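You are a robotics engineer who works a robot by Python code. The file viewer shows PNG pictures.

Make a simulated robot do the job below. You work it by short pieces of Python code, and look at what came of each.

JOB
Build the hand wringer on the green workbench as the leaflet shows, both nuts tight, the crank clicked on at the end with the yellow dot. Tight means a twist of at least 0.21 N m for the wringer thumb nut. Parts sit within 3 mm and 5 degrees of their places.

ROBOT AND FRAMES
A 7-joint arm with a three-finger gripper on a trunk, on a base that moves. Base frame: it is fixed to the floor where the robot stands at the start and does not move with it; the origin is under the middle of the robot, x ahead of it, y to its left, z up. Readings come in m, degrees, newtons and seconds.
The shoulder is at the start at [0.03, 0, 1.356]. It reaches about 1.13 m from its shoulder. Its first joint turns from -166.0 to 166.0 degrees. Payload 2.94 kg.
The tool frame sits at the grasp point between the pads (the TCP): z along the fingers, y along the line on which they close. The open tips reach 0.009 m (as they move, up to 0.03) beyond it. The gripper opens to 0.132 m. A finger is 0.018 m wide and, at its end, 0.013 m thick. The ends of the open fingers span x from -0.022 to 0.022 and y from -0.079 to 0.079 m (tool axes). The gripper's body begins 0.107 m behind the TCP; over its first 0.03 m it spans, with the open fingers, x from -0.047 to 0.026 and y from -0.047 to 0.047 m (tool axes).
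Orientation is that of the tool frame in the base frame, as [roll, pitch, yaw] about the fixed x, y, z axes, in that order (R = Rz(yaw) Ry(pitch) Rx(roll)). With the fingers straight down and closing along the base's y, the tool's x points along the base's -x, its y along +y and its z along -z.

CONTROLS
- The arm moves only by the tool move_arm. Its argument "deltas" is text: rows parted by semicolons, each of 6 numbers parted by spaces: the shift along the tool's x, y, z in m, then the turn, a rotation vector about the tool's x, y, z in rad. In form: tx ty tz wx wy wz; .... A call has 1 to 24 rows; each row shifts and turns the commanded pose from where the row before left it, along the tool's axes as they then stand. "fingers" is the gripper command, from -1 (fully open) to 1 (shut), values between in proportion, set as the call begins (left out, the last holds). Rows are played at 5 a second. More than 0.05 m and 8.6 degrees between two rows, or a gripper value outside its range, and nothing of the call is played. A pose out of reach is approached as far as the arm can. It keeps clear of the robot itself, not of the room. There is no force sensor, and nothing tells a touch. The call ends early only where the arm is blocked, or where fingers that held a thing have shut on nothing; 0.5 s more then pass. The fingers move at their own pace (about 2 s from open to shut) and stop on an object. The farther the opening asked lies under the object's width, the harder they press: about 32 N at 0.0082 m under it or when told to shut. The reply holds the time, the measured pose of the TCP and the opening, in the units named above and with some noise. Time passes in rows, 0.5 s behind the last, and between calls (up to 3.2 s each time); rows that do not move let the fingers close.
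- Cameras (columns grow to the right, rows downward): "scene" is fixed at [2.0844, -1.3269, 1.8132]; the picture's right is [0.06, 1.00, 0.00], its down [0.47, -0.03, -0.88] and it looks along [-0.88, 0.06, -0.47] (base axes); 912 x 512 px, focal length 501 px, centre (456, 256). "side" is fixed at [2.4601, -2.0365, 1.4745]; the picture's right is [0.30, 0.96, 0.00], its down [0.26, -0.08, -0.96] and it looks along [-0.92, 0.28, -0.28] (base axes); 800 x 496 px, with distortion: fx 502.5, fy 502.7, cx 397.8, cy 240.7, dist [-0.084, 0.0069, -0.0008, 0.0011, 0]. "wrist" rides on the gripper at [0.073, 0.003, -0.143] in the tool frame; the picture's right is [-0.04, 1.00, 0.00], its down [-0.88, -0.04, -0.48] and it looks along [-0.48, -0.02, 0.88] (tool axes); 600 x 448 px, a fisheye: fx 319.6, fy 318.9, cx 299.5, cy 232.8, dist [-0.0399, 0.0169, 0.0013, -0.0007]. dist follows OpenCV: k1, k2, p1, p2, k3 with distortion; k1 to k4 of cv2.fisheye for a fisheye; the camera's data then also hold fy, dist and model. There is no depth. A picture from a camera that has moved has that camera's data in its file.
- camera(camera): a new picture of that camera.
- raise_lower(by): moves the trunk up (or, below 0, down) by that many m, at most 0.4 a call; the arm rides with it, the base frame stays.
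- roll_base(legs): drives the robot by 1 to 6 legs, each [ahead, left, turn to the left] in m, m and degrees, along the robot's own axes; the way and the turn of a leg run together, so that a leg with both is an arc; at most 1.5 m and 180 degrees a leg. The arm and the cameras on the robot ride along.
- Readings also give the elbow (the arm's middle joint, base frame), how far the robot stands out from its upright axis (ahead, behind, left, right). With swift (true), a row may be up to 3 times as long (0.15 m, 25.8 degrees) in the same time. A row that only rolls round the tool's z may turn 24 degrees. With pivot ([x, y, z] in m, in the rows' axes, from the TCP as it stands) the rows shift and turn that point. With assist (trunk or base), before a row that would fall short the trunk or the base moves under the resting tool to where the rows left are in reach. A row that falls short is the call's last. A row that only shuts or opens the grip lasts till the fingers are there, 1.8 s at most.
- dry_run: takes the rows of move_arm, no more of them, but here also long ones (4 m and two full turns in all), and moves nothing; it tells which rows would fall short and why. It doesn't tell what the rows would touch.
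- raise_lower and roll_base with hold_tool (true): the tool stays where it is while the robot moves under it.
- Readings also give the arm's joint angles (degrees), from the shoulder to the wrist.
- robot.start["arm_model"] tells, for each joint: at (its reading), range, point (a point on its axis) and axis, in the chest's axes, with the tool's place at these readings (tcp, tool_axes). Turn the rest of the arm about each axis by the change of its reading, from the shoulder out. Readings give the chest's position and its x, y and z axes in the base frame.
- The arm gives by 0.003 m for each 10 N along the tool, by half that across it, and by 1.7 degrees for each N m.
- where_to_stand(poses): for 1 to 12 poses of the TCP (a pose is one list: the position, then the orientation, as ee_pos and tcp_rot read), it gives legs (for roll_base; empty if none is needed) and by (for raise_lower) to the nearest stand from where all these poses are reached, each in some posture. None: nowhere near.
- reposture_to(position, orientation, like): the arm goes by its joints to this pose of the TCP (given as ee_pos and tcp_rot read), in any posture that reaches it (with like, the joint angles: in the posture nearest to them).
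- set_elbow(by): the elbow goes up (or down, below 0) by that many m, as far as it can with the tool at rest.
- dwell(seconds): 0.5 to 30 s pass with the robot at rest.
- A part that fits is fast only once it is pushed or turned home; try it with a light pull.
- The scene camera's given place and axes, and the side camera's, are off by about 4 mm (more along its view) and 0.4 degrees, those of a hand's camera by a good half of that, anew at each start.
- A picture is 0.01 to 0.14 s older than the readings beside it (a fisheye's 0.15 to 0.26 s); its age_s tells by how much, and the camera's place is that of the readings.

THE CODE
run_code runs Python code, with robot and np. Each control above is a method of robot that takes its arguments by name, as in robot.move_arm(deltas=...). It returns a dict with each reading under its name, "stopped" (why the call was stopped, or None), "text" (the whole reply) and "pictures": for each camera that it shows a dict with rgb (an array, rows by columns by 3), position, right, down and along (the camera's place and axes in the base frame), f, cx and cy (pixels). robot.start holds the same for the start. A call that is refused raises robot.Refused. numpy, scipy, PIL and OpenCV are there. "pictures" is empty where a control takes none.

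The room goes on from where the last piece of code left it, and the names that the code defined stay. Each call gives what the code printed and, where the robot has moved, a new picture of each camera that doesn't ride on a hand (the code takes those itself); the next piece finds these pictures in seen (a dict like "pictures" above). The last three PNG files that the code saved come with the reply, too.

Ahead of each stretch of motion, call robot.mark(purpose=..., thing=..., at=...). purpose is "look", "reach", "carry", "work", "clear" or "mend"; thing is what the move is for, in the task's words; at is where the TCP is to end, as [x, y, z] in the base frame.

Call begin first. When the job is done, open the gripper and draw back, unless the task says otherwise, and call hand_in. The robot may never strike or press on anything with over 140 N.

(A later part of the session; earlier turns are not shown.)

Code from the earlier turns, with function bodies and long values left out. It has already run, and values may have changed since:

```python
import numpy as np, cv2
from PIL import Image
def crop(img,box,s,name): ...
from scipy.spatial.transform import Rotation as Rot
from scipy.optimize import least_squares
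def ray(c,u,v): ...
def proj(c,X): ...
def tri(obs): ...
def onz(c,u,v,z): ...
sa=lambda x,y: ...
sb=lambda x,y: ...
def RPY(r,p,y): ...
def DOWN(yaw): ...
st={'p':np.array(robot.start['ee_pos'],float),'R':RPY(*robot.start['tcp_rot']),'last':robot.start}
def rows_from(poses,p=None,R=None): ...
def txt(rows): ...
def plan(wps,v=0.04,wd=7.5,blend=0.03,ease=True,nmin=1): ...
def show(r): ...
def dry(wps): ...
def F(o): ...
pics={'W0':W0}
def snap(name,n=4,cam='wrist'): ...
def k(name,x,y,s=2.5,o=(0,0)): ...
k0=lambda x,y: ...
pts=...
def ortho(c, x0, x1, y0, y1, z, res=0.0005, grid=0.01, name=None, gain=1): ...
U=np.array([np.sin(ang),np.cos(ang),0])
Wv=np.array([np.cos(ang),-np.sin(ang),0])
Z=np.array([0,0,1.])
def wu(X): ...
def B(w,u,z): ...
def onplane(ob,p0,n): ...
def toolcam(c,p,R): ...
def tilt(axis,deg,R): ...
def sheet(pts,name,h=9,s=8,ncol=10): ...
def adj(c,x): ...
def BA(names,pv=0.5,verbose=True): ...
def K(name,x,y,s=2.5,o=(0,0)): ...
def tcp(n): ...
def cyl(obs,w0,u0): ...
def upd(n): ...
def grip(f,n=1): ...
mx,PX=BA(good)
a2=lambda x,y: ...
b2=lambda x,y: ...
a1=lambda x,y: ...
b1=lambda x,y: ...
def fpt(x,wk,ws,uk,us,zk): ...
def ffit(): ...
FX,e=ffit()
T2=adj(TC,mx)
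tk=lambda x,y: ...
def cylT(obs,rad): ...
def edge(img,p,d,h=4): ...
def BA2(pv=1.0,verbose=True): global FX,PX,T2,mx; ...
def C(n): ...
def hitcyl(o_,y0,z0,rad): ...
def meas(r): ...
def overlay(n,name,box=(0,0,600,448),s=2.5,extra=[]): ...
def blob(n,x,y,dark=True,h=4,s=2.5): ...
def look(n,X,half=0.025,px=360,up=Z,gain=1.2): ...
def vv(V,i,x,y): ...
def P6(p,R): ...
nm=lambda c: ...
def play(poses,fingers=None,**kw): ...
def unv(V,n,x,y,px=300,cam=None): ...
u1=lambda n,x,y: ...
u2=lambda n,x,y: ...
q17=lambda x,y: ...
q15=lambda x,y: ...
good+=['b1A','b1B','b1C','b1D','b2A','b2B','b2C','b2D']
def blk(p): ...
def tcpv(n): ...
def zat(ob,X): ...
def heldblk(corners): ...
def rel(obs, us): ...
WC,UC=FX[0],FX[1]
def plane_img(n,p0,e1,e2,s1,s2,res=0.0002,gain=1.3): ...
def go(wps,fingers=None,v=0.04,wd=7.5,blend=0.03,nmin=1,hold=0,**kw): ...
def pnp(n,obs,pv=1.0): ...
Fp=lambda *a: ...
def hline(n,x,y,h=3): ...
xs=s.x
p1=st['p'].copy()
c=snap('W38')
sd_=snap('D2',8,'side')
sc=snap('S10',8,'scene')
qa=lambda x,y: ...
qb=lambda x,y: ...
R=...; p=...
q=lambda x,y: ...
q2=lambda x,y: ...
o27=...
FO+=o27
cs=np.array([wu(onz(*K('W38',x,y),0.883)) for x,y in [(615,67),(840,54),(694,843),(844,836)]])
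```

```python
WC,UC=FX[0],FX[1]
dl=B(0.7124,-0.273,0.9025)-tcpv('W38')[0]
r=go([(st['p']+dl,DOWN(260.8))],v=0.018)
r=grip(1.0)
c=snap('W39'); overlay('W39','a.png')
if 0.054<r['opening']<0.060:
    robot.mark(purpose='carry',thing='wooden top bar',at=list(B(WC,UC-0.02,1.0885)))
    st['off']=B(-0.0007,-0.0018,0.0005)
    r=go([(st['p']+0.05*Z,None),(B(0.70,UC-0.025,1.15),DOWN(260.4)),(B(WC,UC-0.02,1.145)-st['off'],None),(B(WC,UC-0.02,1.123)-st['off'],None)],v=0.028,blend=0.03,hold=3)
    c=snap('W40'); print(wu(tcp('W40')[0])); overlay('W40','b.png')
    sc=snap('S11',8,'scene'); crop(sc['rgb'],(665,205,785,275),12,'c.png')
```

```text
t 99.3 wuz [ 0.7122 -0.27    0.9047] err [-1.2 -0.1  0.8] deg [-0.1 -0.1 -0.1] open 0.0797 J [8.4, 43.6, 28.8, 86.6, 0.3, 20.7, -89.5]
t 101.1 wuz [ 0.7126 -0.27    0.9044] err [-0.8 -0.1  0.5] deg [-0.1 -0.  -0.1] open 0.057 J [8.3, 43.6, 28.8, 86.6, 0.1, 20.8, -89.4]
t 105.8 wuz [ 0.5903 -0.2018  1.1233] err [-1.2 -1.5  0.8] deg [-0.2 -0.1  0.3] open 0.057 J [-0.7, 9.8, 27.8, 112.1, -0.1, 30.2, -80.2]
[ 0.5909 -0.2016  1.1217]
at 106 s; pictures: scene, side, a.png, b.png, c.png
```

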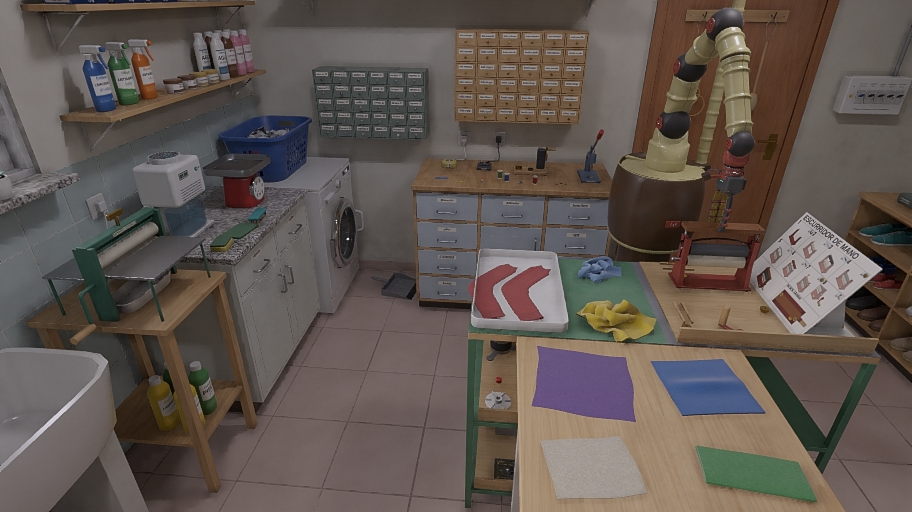

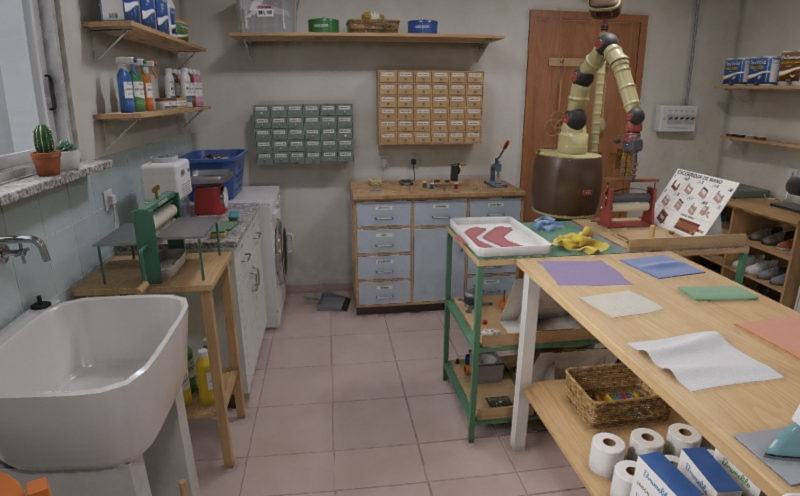

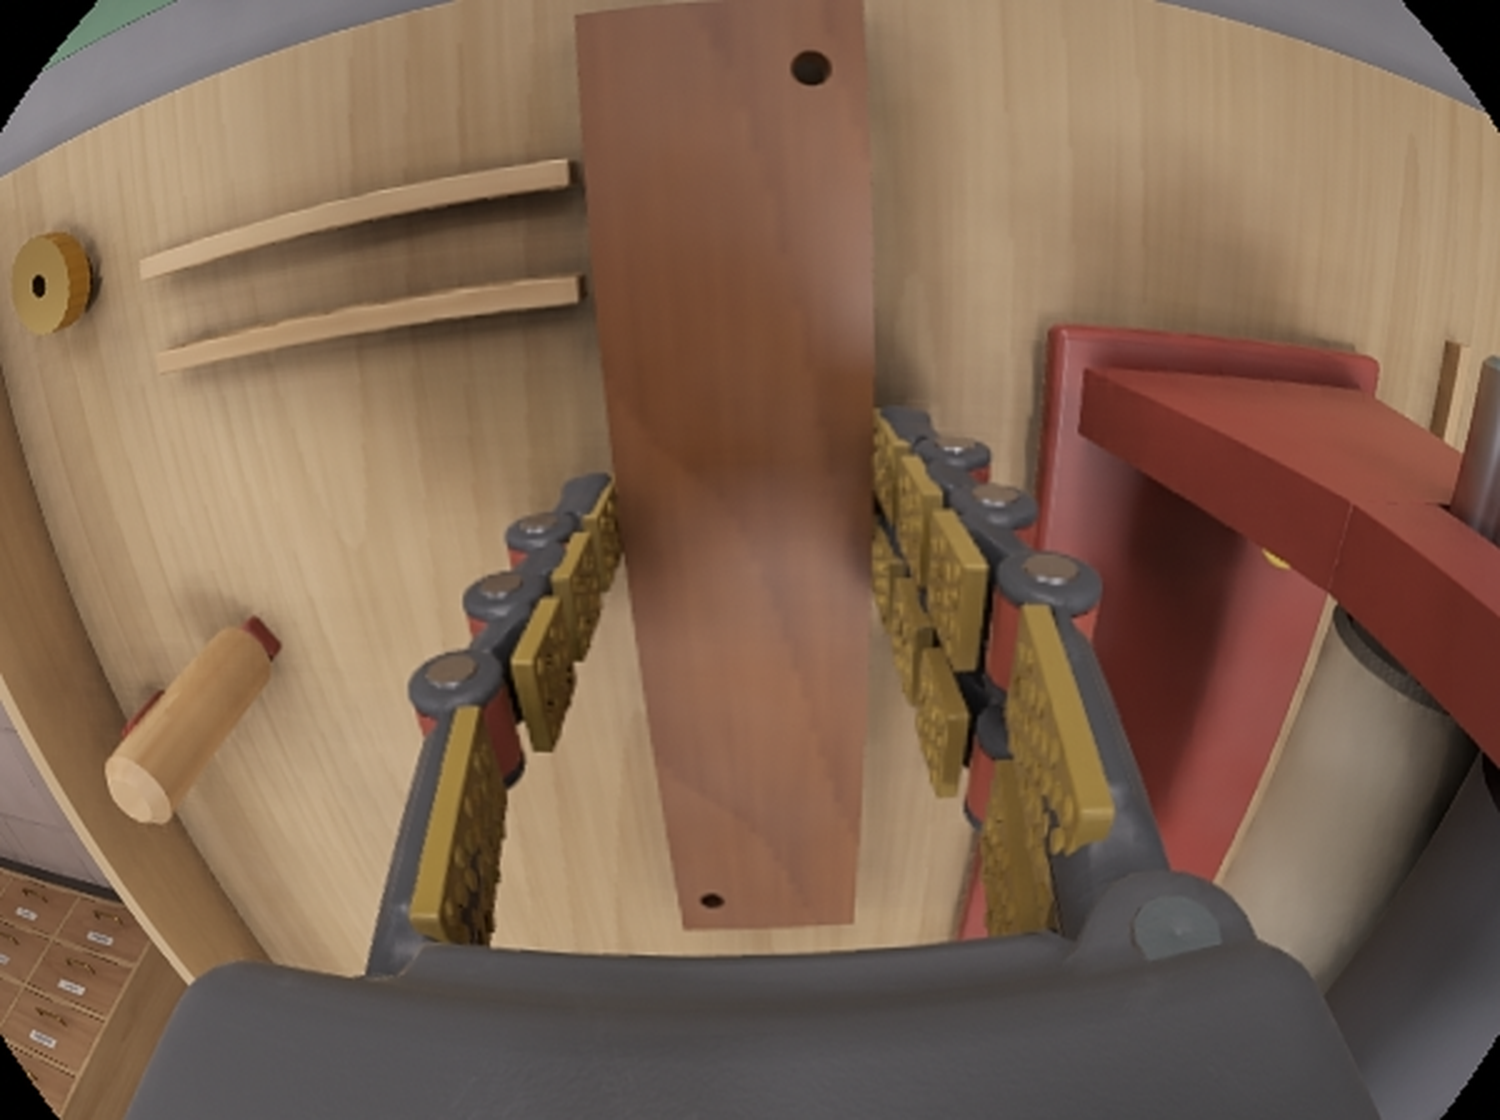

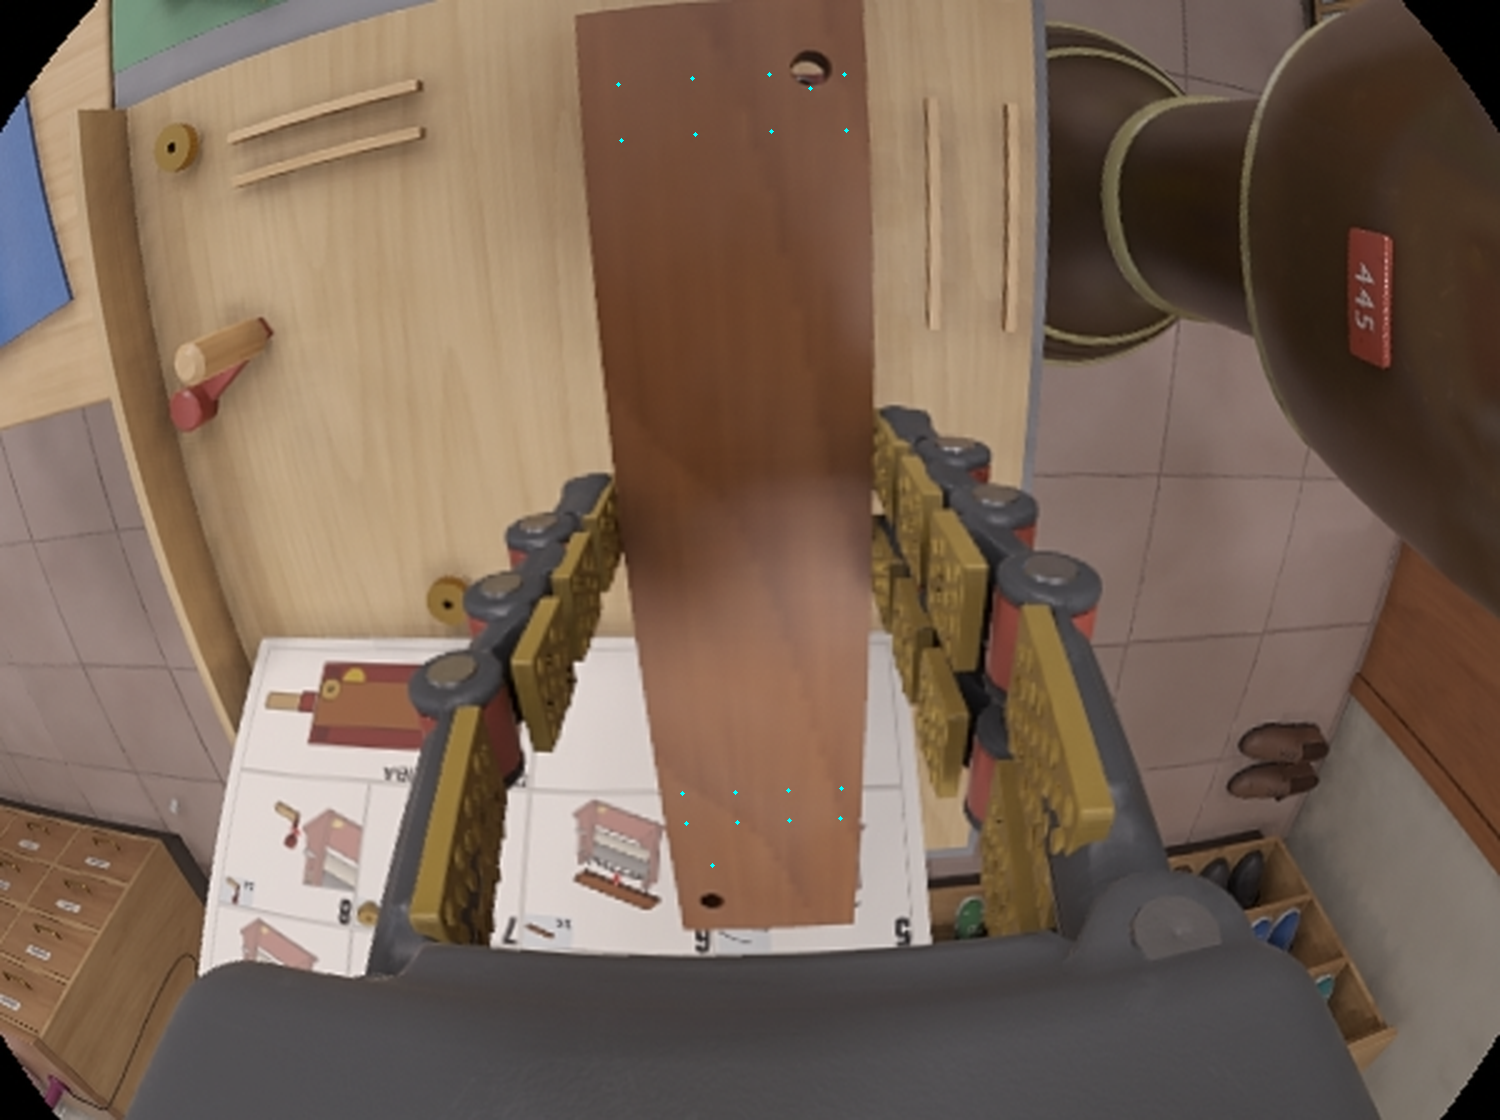

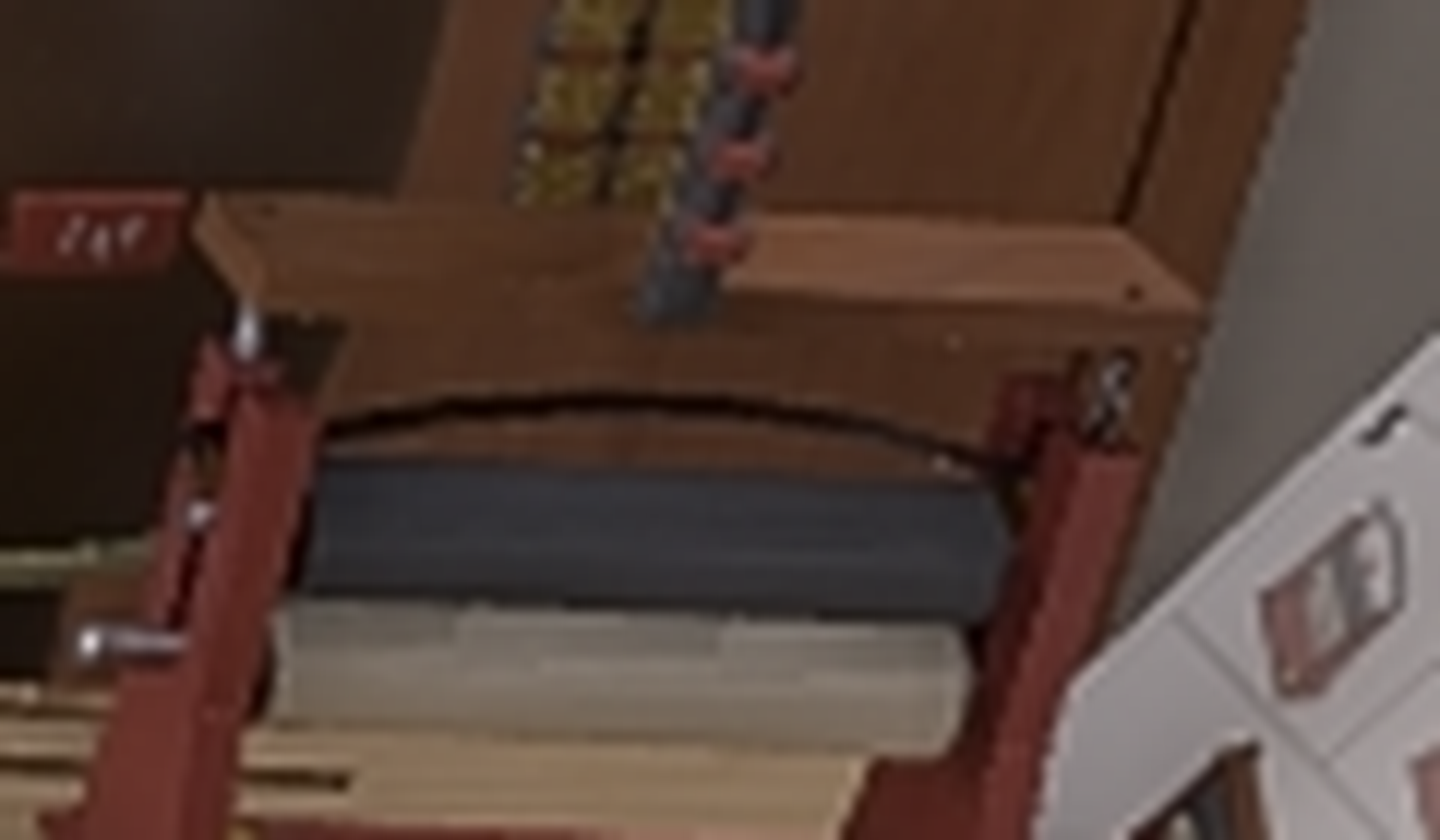

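```python
LP=np.array([PX[n] for n in ['6','5','1','nutpic','nutpic2','dot1','dot5','dot9','leafBR']]); L0=LP.mean(0); nL=np.linalg.svd(LP-L0)[2][2]; nL*=np.sign(nL[2]); print(wu(nL),((LP-L0)@nL*1000).round(1))
def match(ref,new,X,nrm,h=7,sr=5):
    cr=C(ref); cn=C(new); uv=proj(cn,X); i0,j0=np.round(uv).astype(int)
    if not(h+sr<=i0<600-h-sr and h+sr<=j0<448-h-sr): return None
    src=np.float32([[0,0],[5,0],[0,5]]); dst=np.float32([proj(cr,onplane((cn,i0+a,j0+b),X,nrm)) for a,b in src])
    M=cv2.getAffineTransform(src+h,dst)
    T=cv2.warpAffine(cr['rgb'].astype(np.float32),M,(2*h+1,2*h+1),flags=cv2.INTER_CUBIC|cv2.WARP_INVERSE_MAP)
    I=cn['rgb'][j0-h-sr:j0+h+sr+1,i0-h-sr:i0+h+sr+1].astype(np.float32)
    up=8; res=cv2.matchTemplate(cv2.resize(I,None,fx=up,fy=up,interpolation=cv2.INTER_CUBIC),cv2.resize(T,None,fx=up,fy=up,interpolation=cv2.INTER_CUBIC),cv2.TM_CCOEFF_NORMED)
    _,sc,_,loc=cv2.minMaxLoc(res); return uv+np.array(loc)/up-sr,sc
def locate(new,marks,pv=1.0,thr=0.9):
    obs=[]
    for ref,X,nrm in marks:
        m=match(ref,new,X,nrm)
        if m is not None and m[1]>thr: obs.append((X,(None,*m[0])))
    print(len(obs),'of',len(marks)); return pnp(new,obs,pv)
M34=[('W34',onz(*K('W34',x,y),0.876),Z) for x,y in [(942,75),(946,315),(1024,82),(1024,316),(406,63),(407,112),(213,122),(219,166)]]+[('W34',PX[n],Z) for n in ['nut2','hub']]+[('W34',onz(*K('W34',110,93),0.87),Z)]
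M34+=[('W34',onplane(K('W34',x,y),L0,nL),nL) for x,y in [(317,690),(247,640),(255,702),(274,842),(329,922),(225,900),(265,815),(296,745),(318,820),(629,872),(652,912)]]
p,R=locate('W40',M34); print(wu(p),wu(np.degrees((R*DOWN(260.5).inv()).as_rotvec())))
hl=blob('W39',811,68,h=11); hr=blob('W39',712,901,h=7)
Lb=np.array([[.1149,.0176,0],[-.1149,-.0176,0],[.1306,-.0285,0],[-.1306,-.0285,0],[-.1306,.0285,0]]); uv=np.array([hl[1:],hr[1:],k('W39',575,15)[1:],k('W39',684,930)[1:],k('W39',854,923)[1:]])
s=least_squares(lambda x:np.r_[(proj(T2,Rot.from_rotvec(x[3:]).apply(Lb)+x[:3])-uv).ravel()/.3,x[3:5]/.003],[-.02,0,.02,0,0,0],x_scale=.001); print(s.x.round(4),(s.fun*.3).round(1)); xb=s.x
def holes(p,R):
    H=p+R.apply(Rot.from_rotvec(xb[3:]).apply(Lb[:2]+[0,0,.013])+xb[:3]); E=np.array([wu(Fp('p',-1,'m',-1,'p')-H[0]),wu(Fp('p',1,'m',1,'p')-H[1])]); print('stud-hole mm',(E*1000).round(1)); return E
E=holes(p,R)
overlay('W40','a.png',(309,12,339,42),25)
```

```text
[-0.0234 -0.8727  0.4877] [-0.6  0.3  0.2  0.3 -0.1 -0.3  0.3 -0.3  0.1]
20 of 22
W40 pnp [ 1.5  0.9 -0.9  1.   0.3  2.5] [-0.1  0.2 -0.   0.2 -0.1  0.   0.2 -0.  -0.3 -0.   0.  -0.2 -0.1 -0.2
 -0.1  0.   0.1  0.1  0.1 -0.3 -0.1  0.1  0.   0.   0.   0.   0.  -0.
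  0.1 -0.1 -0.  -0.   0.2  0.  -0.   0.1 -0.  -0.1  0.1  0.1]
[ 0.5893 -0.2013  1.1229] [-0.1213  0.1588  0.1268]
[-0.0176 -0.0002  0.0196  0.0009 -0.001  -0.004 ] [ 0.1 -0.1  0.1  0.1 -0.1  0.1 -0.  -0.2 -0.1  0.1  0.1 -0.1]
stud-hole mm [[ 0.8  1.8 -5.7]
 [ 2.2  1.6 -5.4]]
at 106 s; pictures: a.png
```

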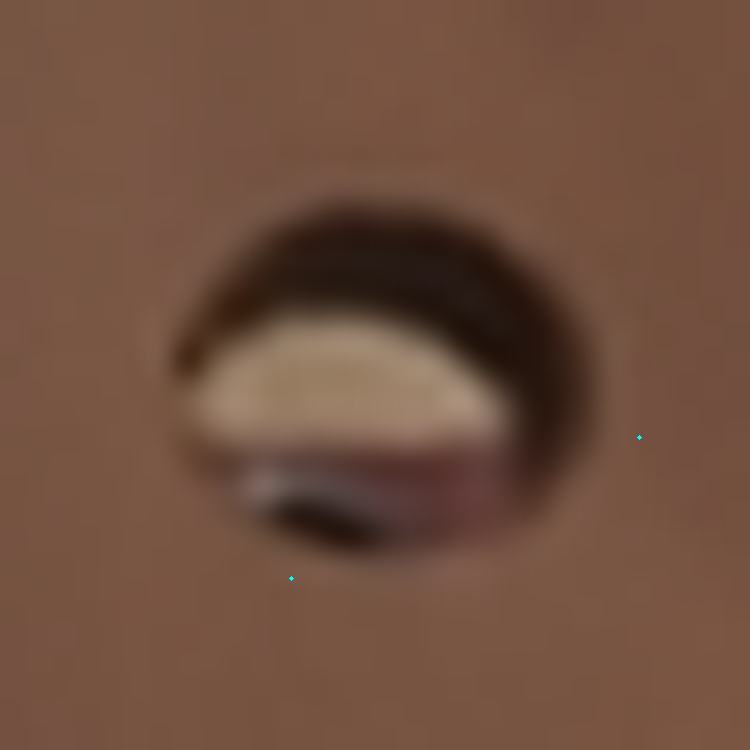

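```python
def corr(E):
    m=E.mean(0); dy=-np.degrees((E[1,0]-E[0,0])/0.23); return B(m[0],m[1],0),dy
dl,dy=corr(E); p1=st['p']+dl-0.003*Z; R1=tilt(Z,dy,st['R'])
r=play([((st['p']+p1)/2,R1),(p1,R1),(p1,R1),(p1,R1)])
c=snap('W41'); p,R=locate('W41',M34); E=holes(p,R)
overlay('W41','a.png',(309,12,339,42),25)
```

```text
t 106.6 wuz [ 0.592  -0.1995  1.1191] err [-1.1 -0.9 -0.4] deg [-0.3   0.1   0.15] open 0.057 J [-0.9, 10.3, 27.9, 111.7, -0.3, 30.0, -79.3]
20 of 22
W41 pnp [ 0.5  0.4  0.3  2.2 -1.   2.9] [-0.   0.9 -0.1 -0.1 -0.   0.   0.1  0.2 -0.2 -0.  -0.1 -0.1 -0.2 -0.1
 -0.  -0.  -0.  -0.1  0.1 -0.1 -0.1 -0.   0.1 -0.2  0.1  0.   0.  -0.
 -0.  -0.   0.1 -0.1  0.   0.  -0.   0.1  0.  -0.   0.5  0.1]
stud-hole mm [[-0.6  0.1 -3. ]
 [-1.3  0.2 -1.9]]
at 107 s; pictures: scene, side, a.png
```

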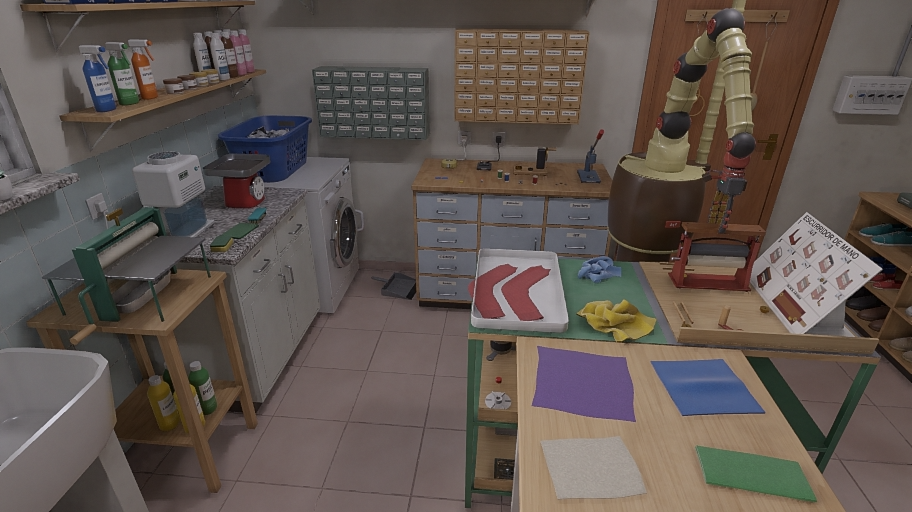

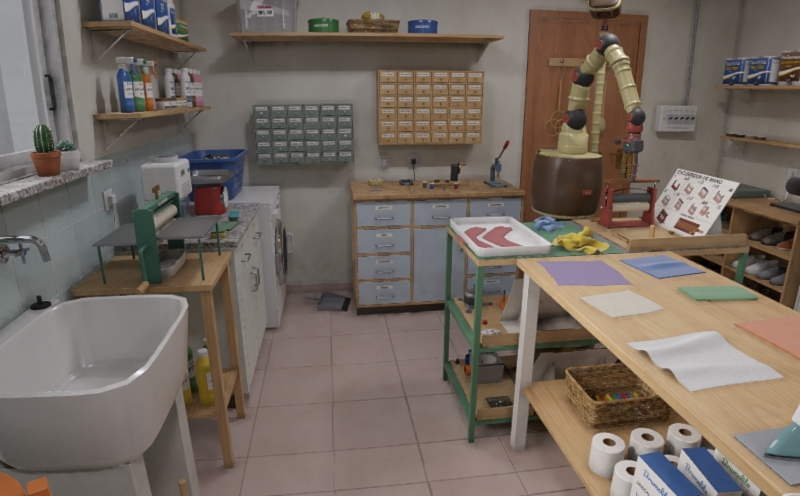

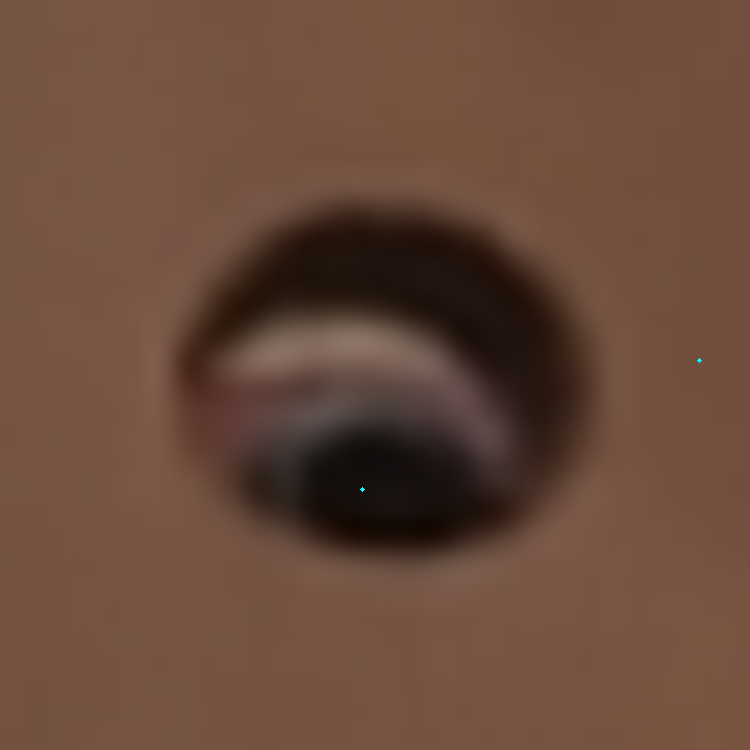

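```python
p1=st['p']+B(-0.001,0.0002,0); R1=tilt(Z,0.1,st['R'])
r=play([(p1-Z*h,R1) for h in (0.0005,0.002,0.004,0.006,0.008,0.008)])
c=snap('W42'); p,R=locate('W42',M34); E=holes(p,R)
print('holes moved px',np.array(blob('W42',712,901,h=7)[1:])-hr[1:])
overlay('W42','a.png',(309,12,339,42),25)
if E[:,2].min()>0.003 and abs(blob('W42',712,901,h=7)[2]-hr[2])<1:
    r=go([(st['p']+Z*(1.0875-st['p'][2]),None)],v=0.006,hold=1)
    c=snap('W43'); overlay('W43','b.png'); p,R=locate('W43',M34); E=holes(p,R)
sc=snap('S12',8,'scene'); crop(sc['rgb'],(665,205,785,275),12,'c.png')
```

```text
t 108.1 wuz [ 0.5905 -0.2005  1.1111] err [-1.6 -2.1 -0.4] deg [-0.3   0.1   0.05] open 0.057 J [-0.9, 10.8, 28.4, 111.6, -0.2, 29.0, -79.4]
19 of 22
W42 pnp [ 0.5  1.2 -2.  -1.   0.5  3.5] [ 0.1  0.5  0.1 -0.2 -0.  -0.2  0.1  0.1 -0.3  0.1 -0.6  0.1  0.1  0.
 -0.  -0.1  0.2 -0.2  0.1 -0.   0.1 -0.3  0.   0.1  0.1 -0.1 -0.1  0.1
 -0.1 -0.   0.   0.1  0.   0.1 -0.   0.  -0.1 -0. ]
stud-hole mm [[0.4 0.6 4.2]
 [0.1 0.6 4.9]]
holes moved px [-0.10877666  0.09261795]
t 109.6 wuz [ 0.5914 -0.1997  1.0898] err [-0.7 -1.3  2.3] deg [-0.2   0.2   0.15] open 0.057 J [-0.9, 12.9, 29.7, 110.7, -0.2, 26.7, -79.5]
17 of 22
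W43 pnp [ 0.3 -0.1 -0.4  0.1 -0.6  2.2] [ 0.  -0.1  0.  -0.2 -0.1  0.2  0.1  0.1  0.   0.1 -0.1 -0.   0.   0.
 -0.1 -0.1  0.  -0.2  0.   0.   0.  -0.2  0.1  0.1  0.  -0.  -0.   0.1
  0.  -0.  -0.1 -0.  -0.   0.1]
stud-hole mm [[-0.6 -0.1 25.9]
 [-0.8 -0.1 26.6]]
at 110 s; pictures: scene, side, a.png, b.png, c.png
```

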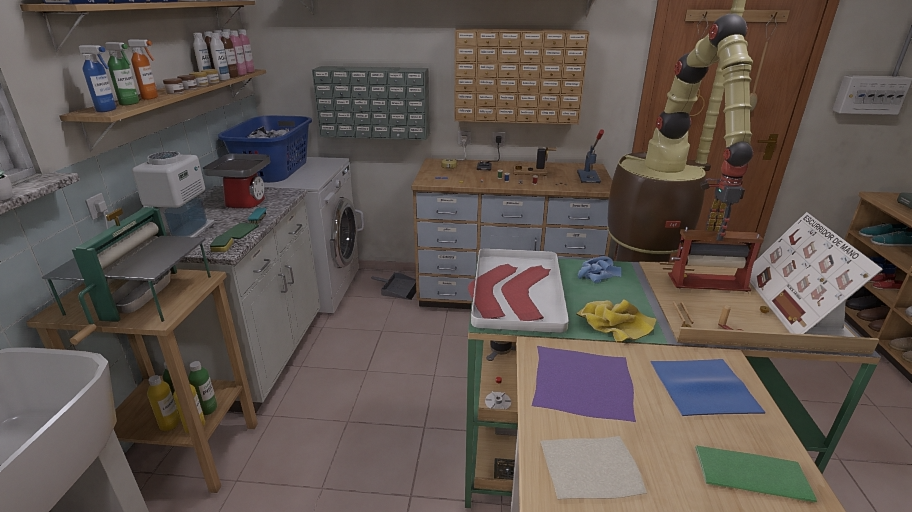

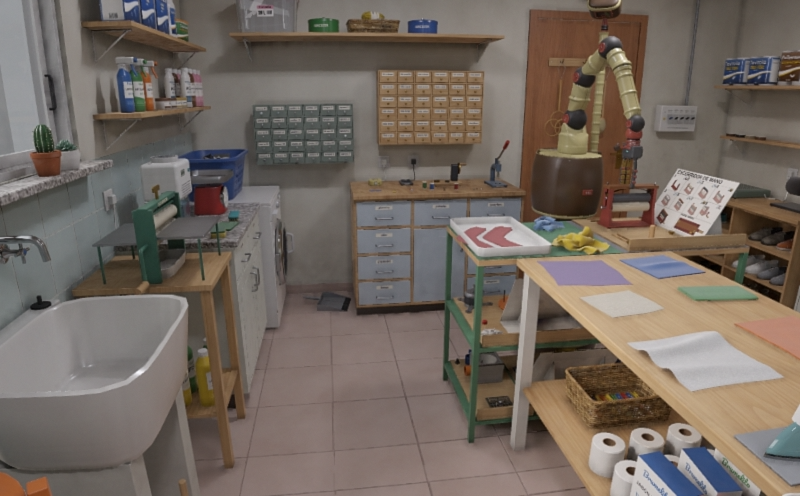

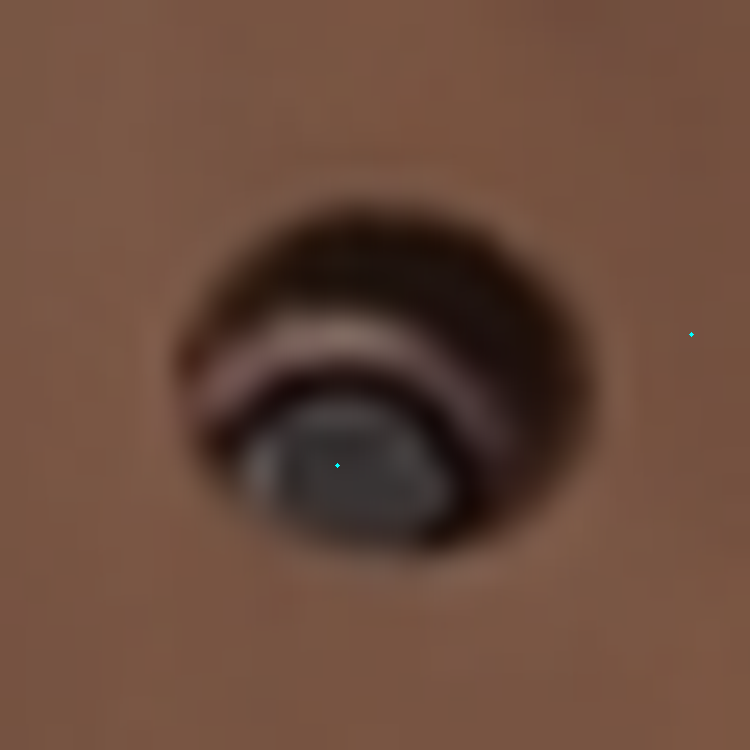

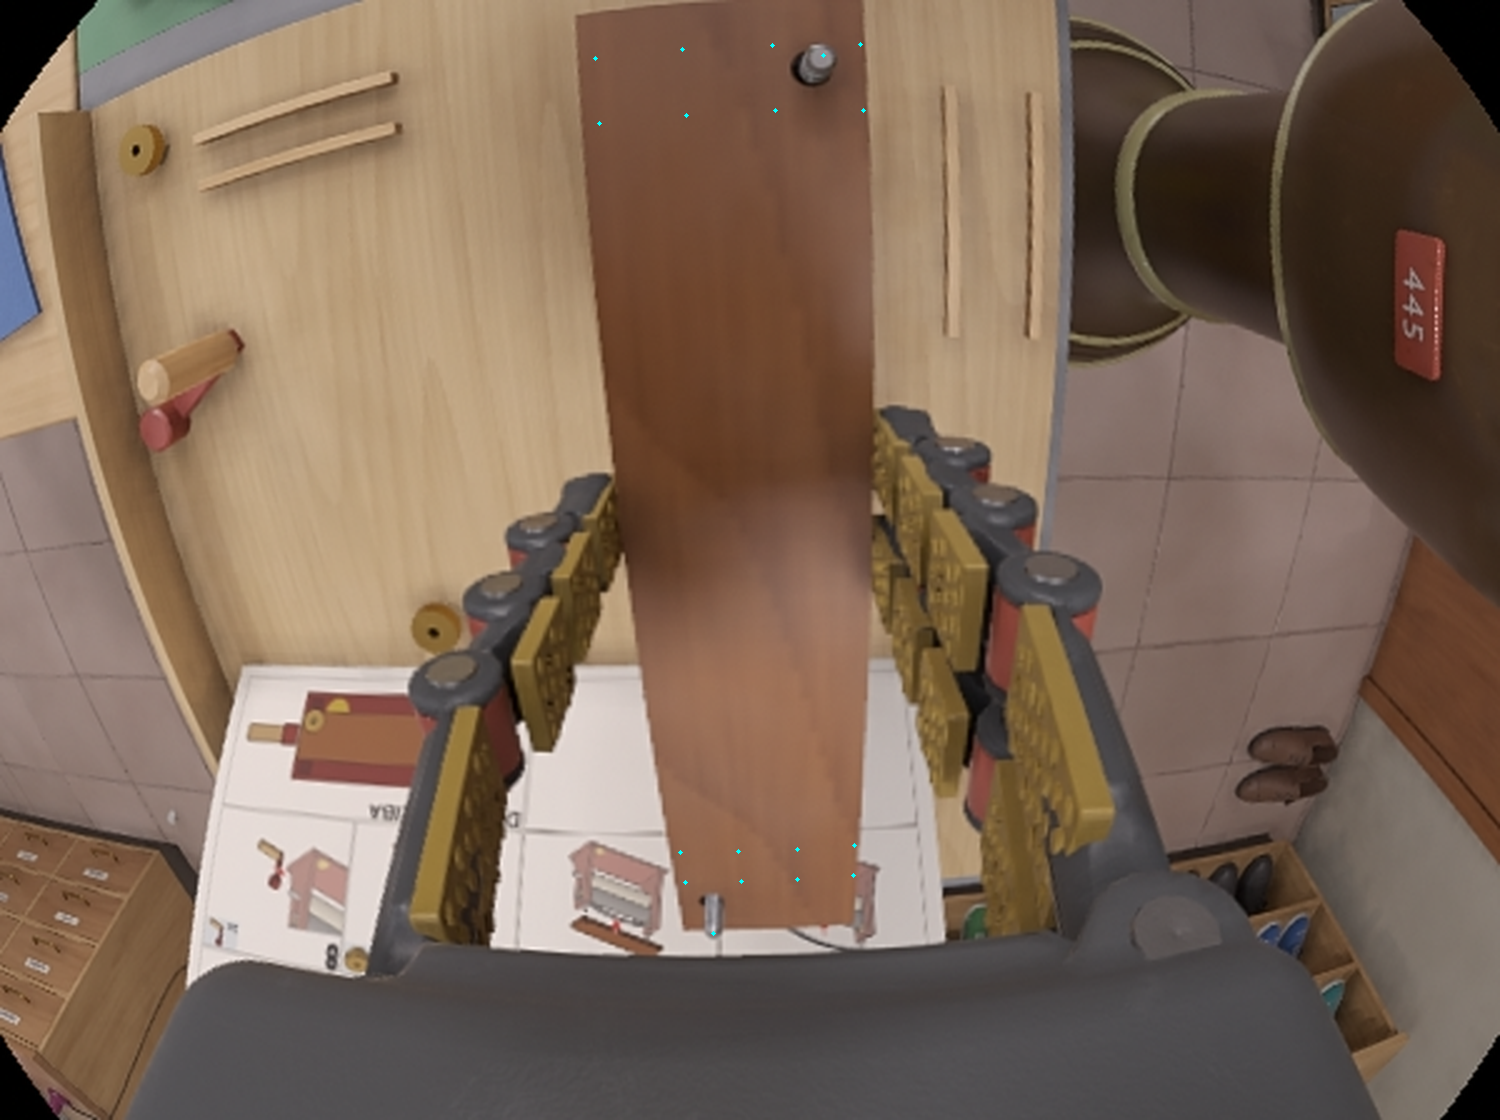

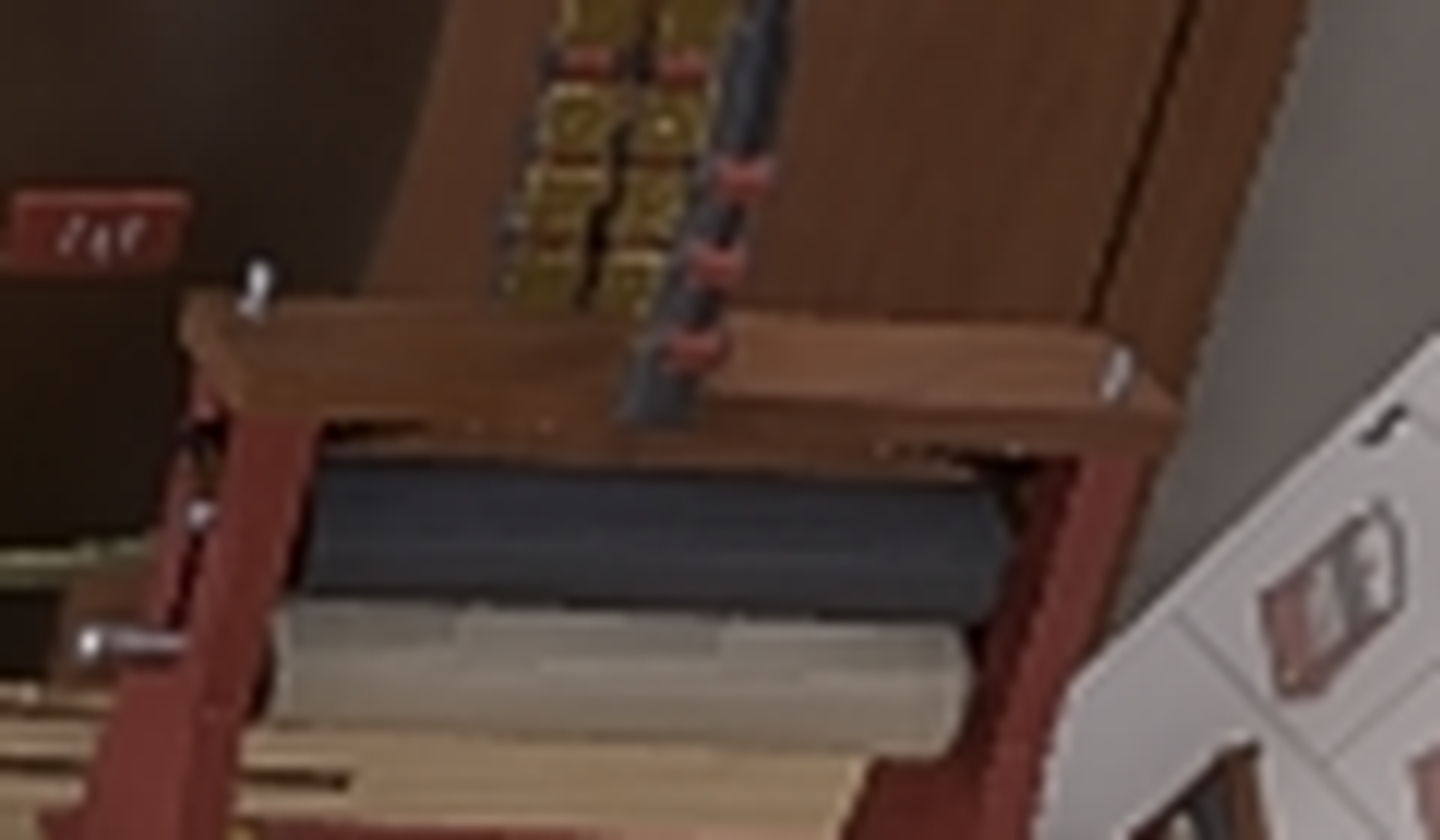

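```python
robot.mark(purpose='clear',thing='wooden top bar',at=list(B(WC,UC-0.02,1.13)))
p1=st['p'].copy()
r=play([(p1,st['R'])]*3+[(p1+0.006*Z,st['R']),(p1+0.022*Z,st['R'])],fingers=F(0.075))
c=snap('W44'); overlay('W44','a.png')
N1=PX['nut1'].copy()
robot.mark(purpose='reach',thing='first wringer thumb nut',at=list(N1+0.018*Z))
r=go([(p1+0.045*Z,None),(B(0.73,-0.11,1.11),None),(N1+B(0.001,0,0.06),DOWN(260.5))],fingers=F(0.046),v=0.035,blend=0.03,hold=2)
c=snap('W45'); print(wu(tcp('W45')[0])); overlay('W45','b.png',extra=[PX[n] for n in good if n[:2] not in('b1','b2')])
Image.fromarray(np.hstack([look('W45',N1-0.006*Z,px=400)['rgb'],look('W4',N1-0.006*Z,px=400)['rgb'],look('W39',PX['nut2']-0.006*Z,px=400)['rgb']])).save('c.png')
```

```text
t 111.7 wuz [ 0.59   -0.2007  1.111 ] err [-2.  -2.3  1.5] deg [-0.3   0.1   0.15] open 0.0745 J [-0.9, 12.7, 25.5, 113.4, -0.3, 28.3, -79.4]
t 115.0 wuz [ 0.7679 -0.0625  0.9478] err [-2.9 -1.4  2.6] deg [-0.1 -0.1 -0.2] open 0.0455 J [-9.7, 49.9, 19.2, 77.6, 0.0, 32.9, -70.8]
[ 0.7694 -0.0644  0.9452]
at 115 s; pictures: scene, side, a.png, b.png, c.png
```

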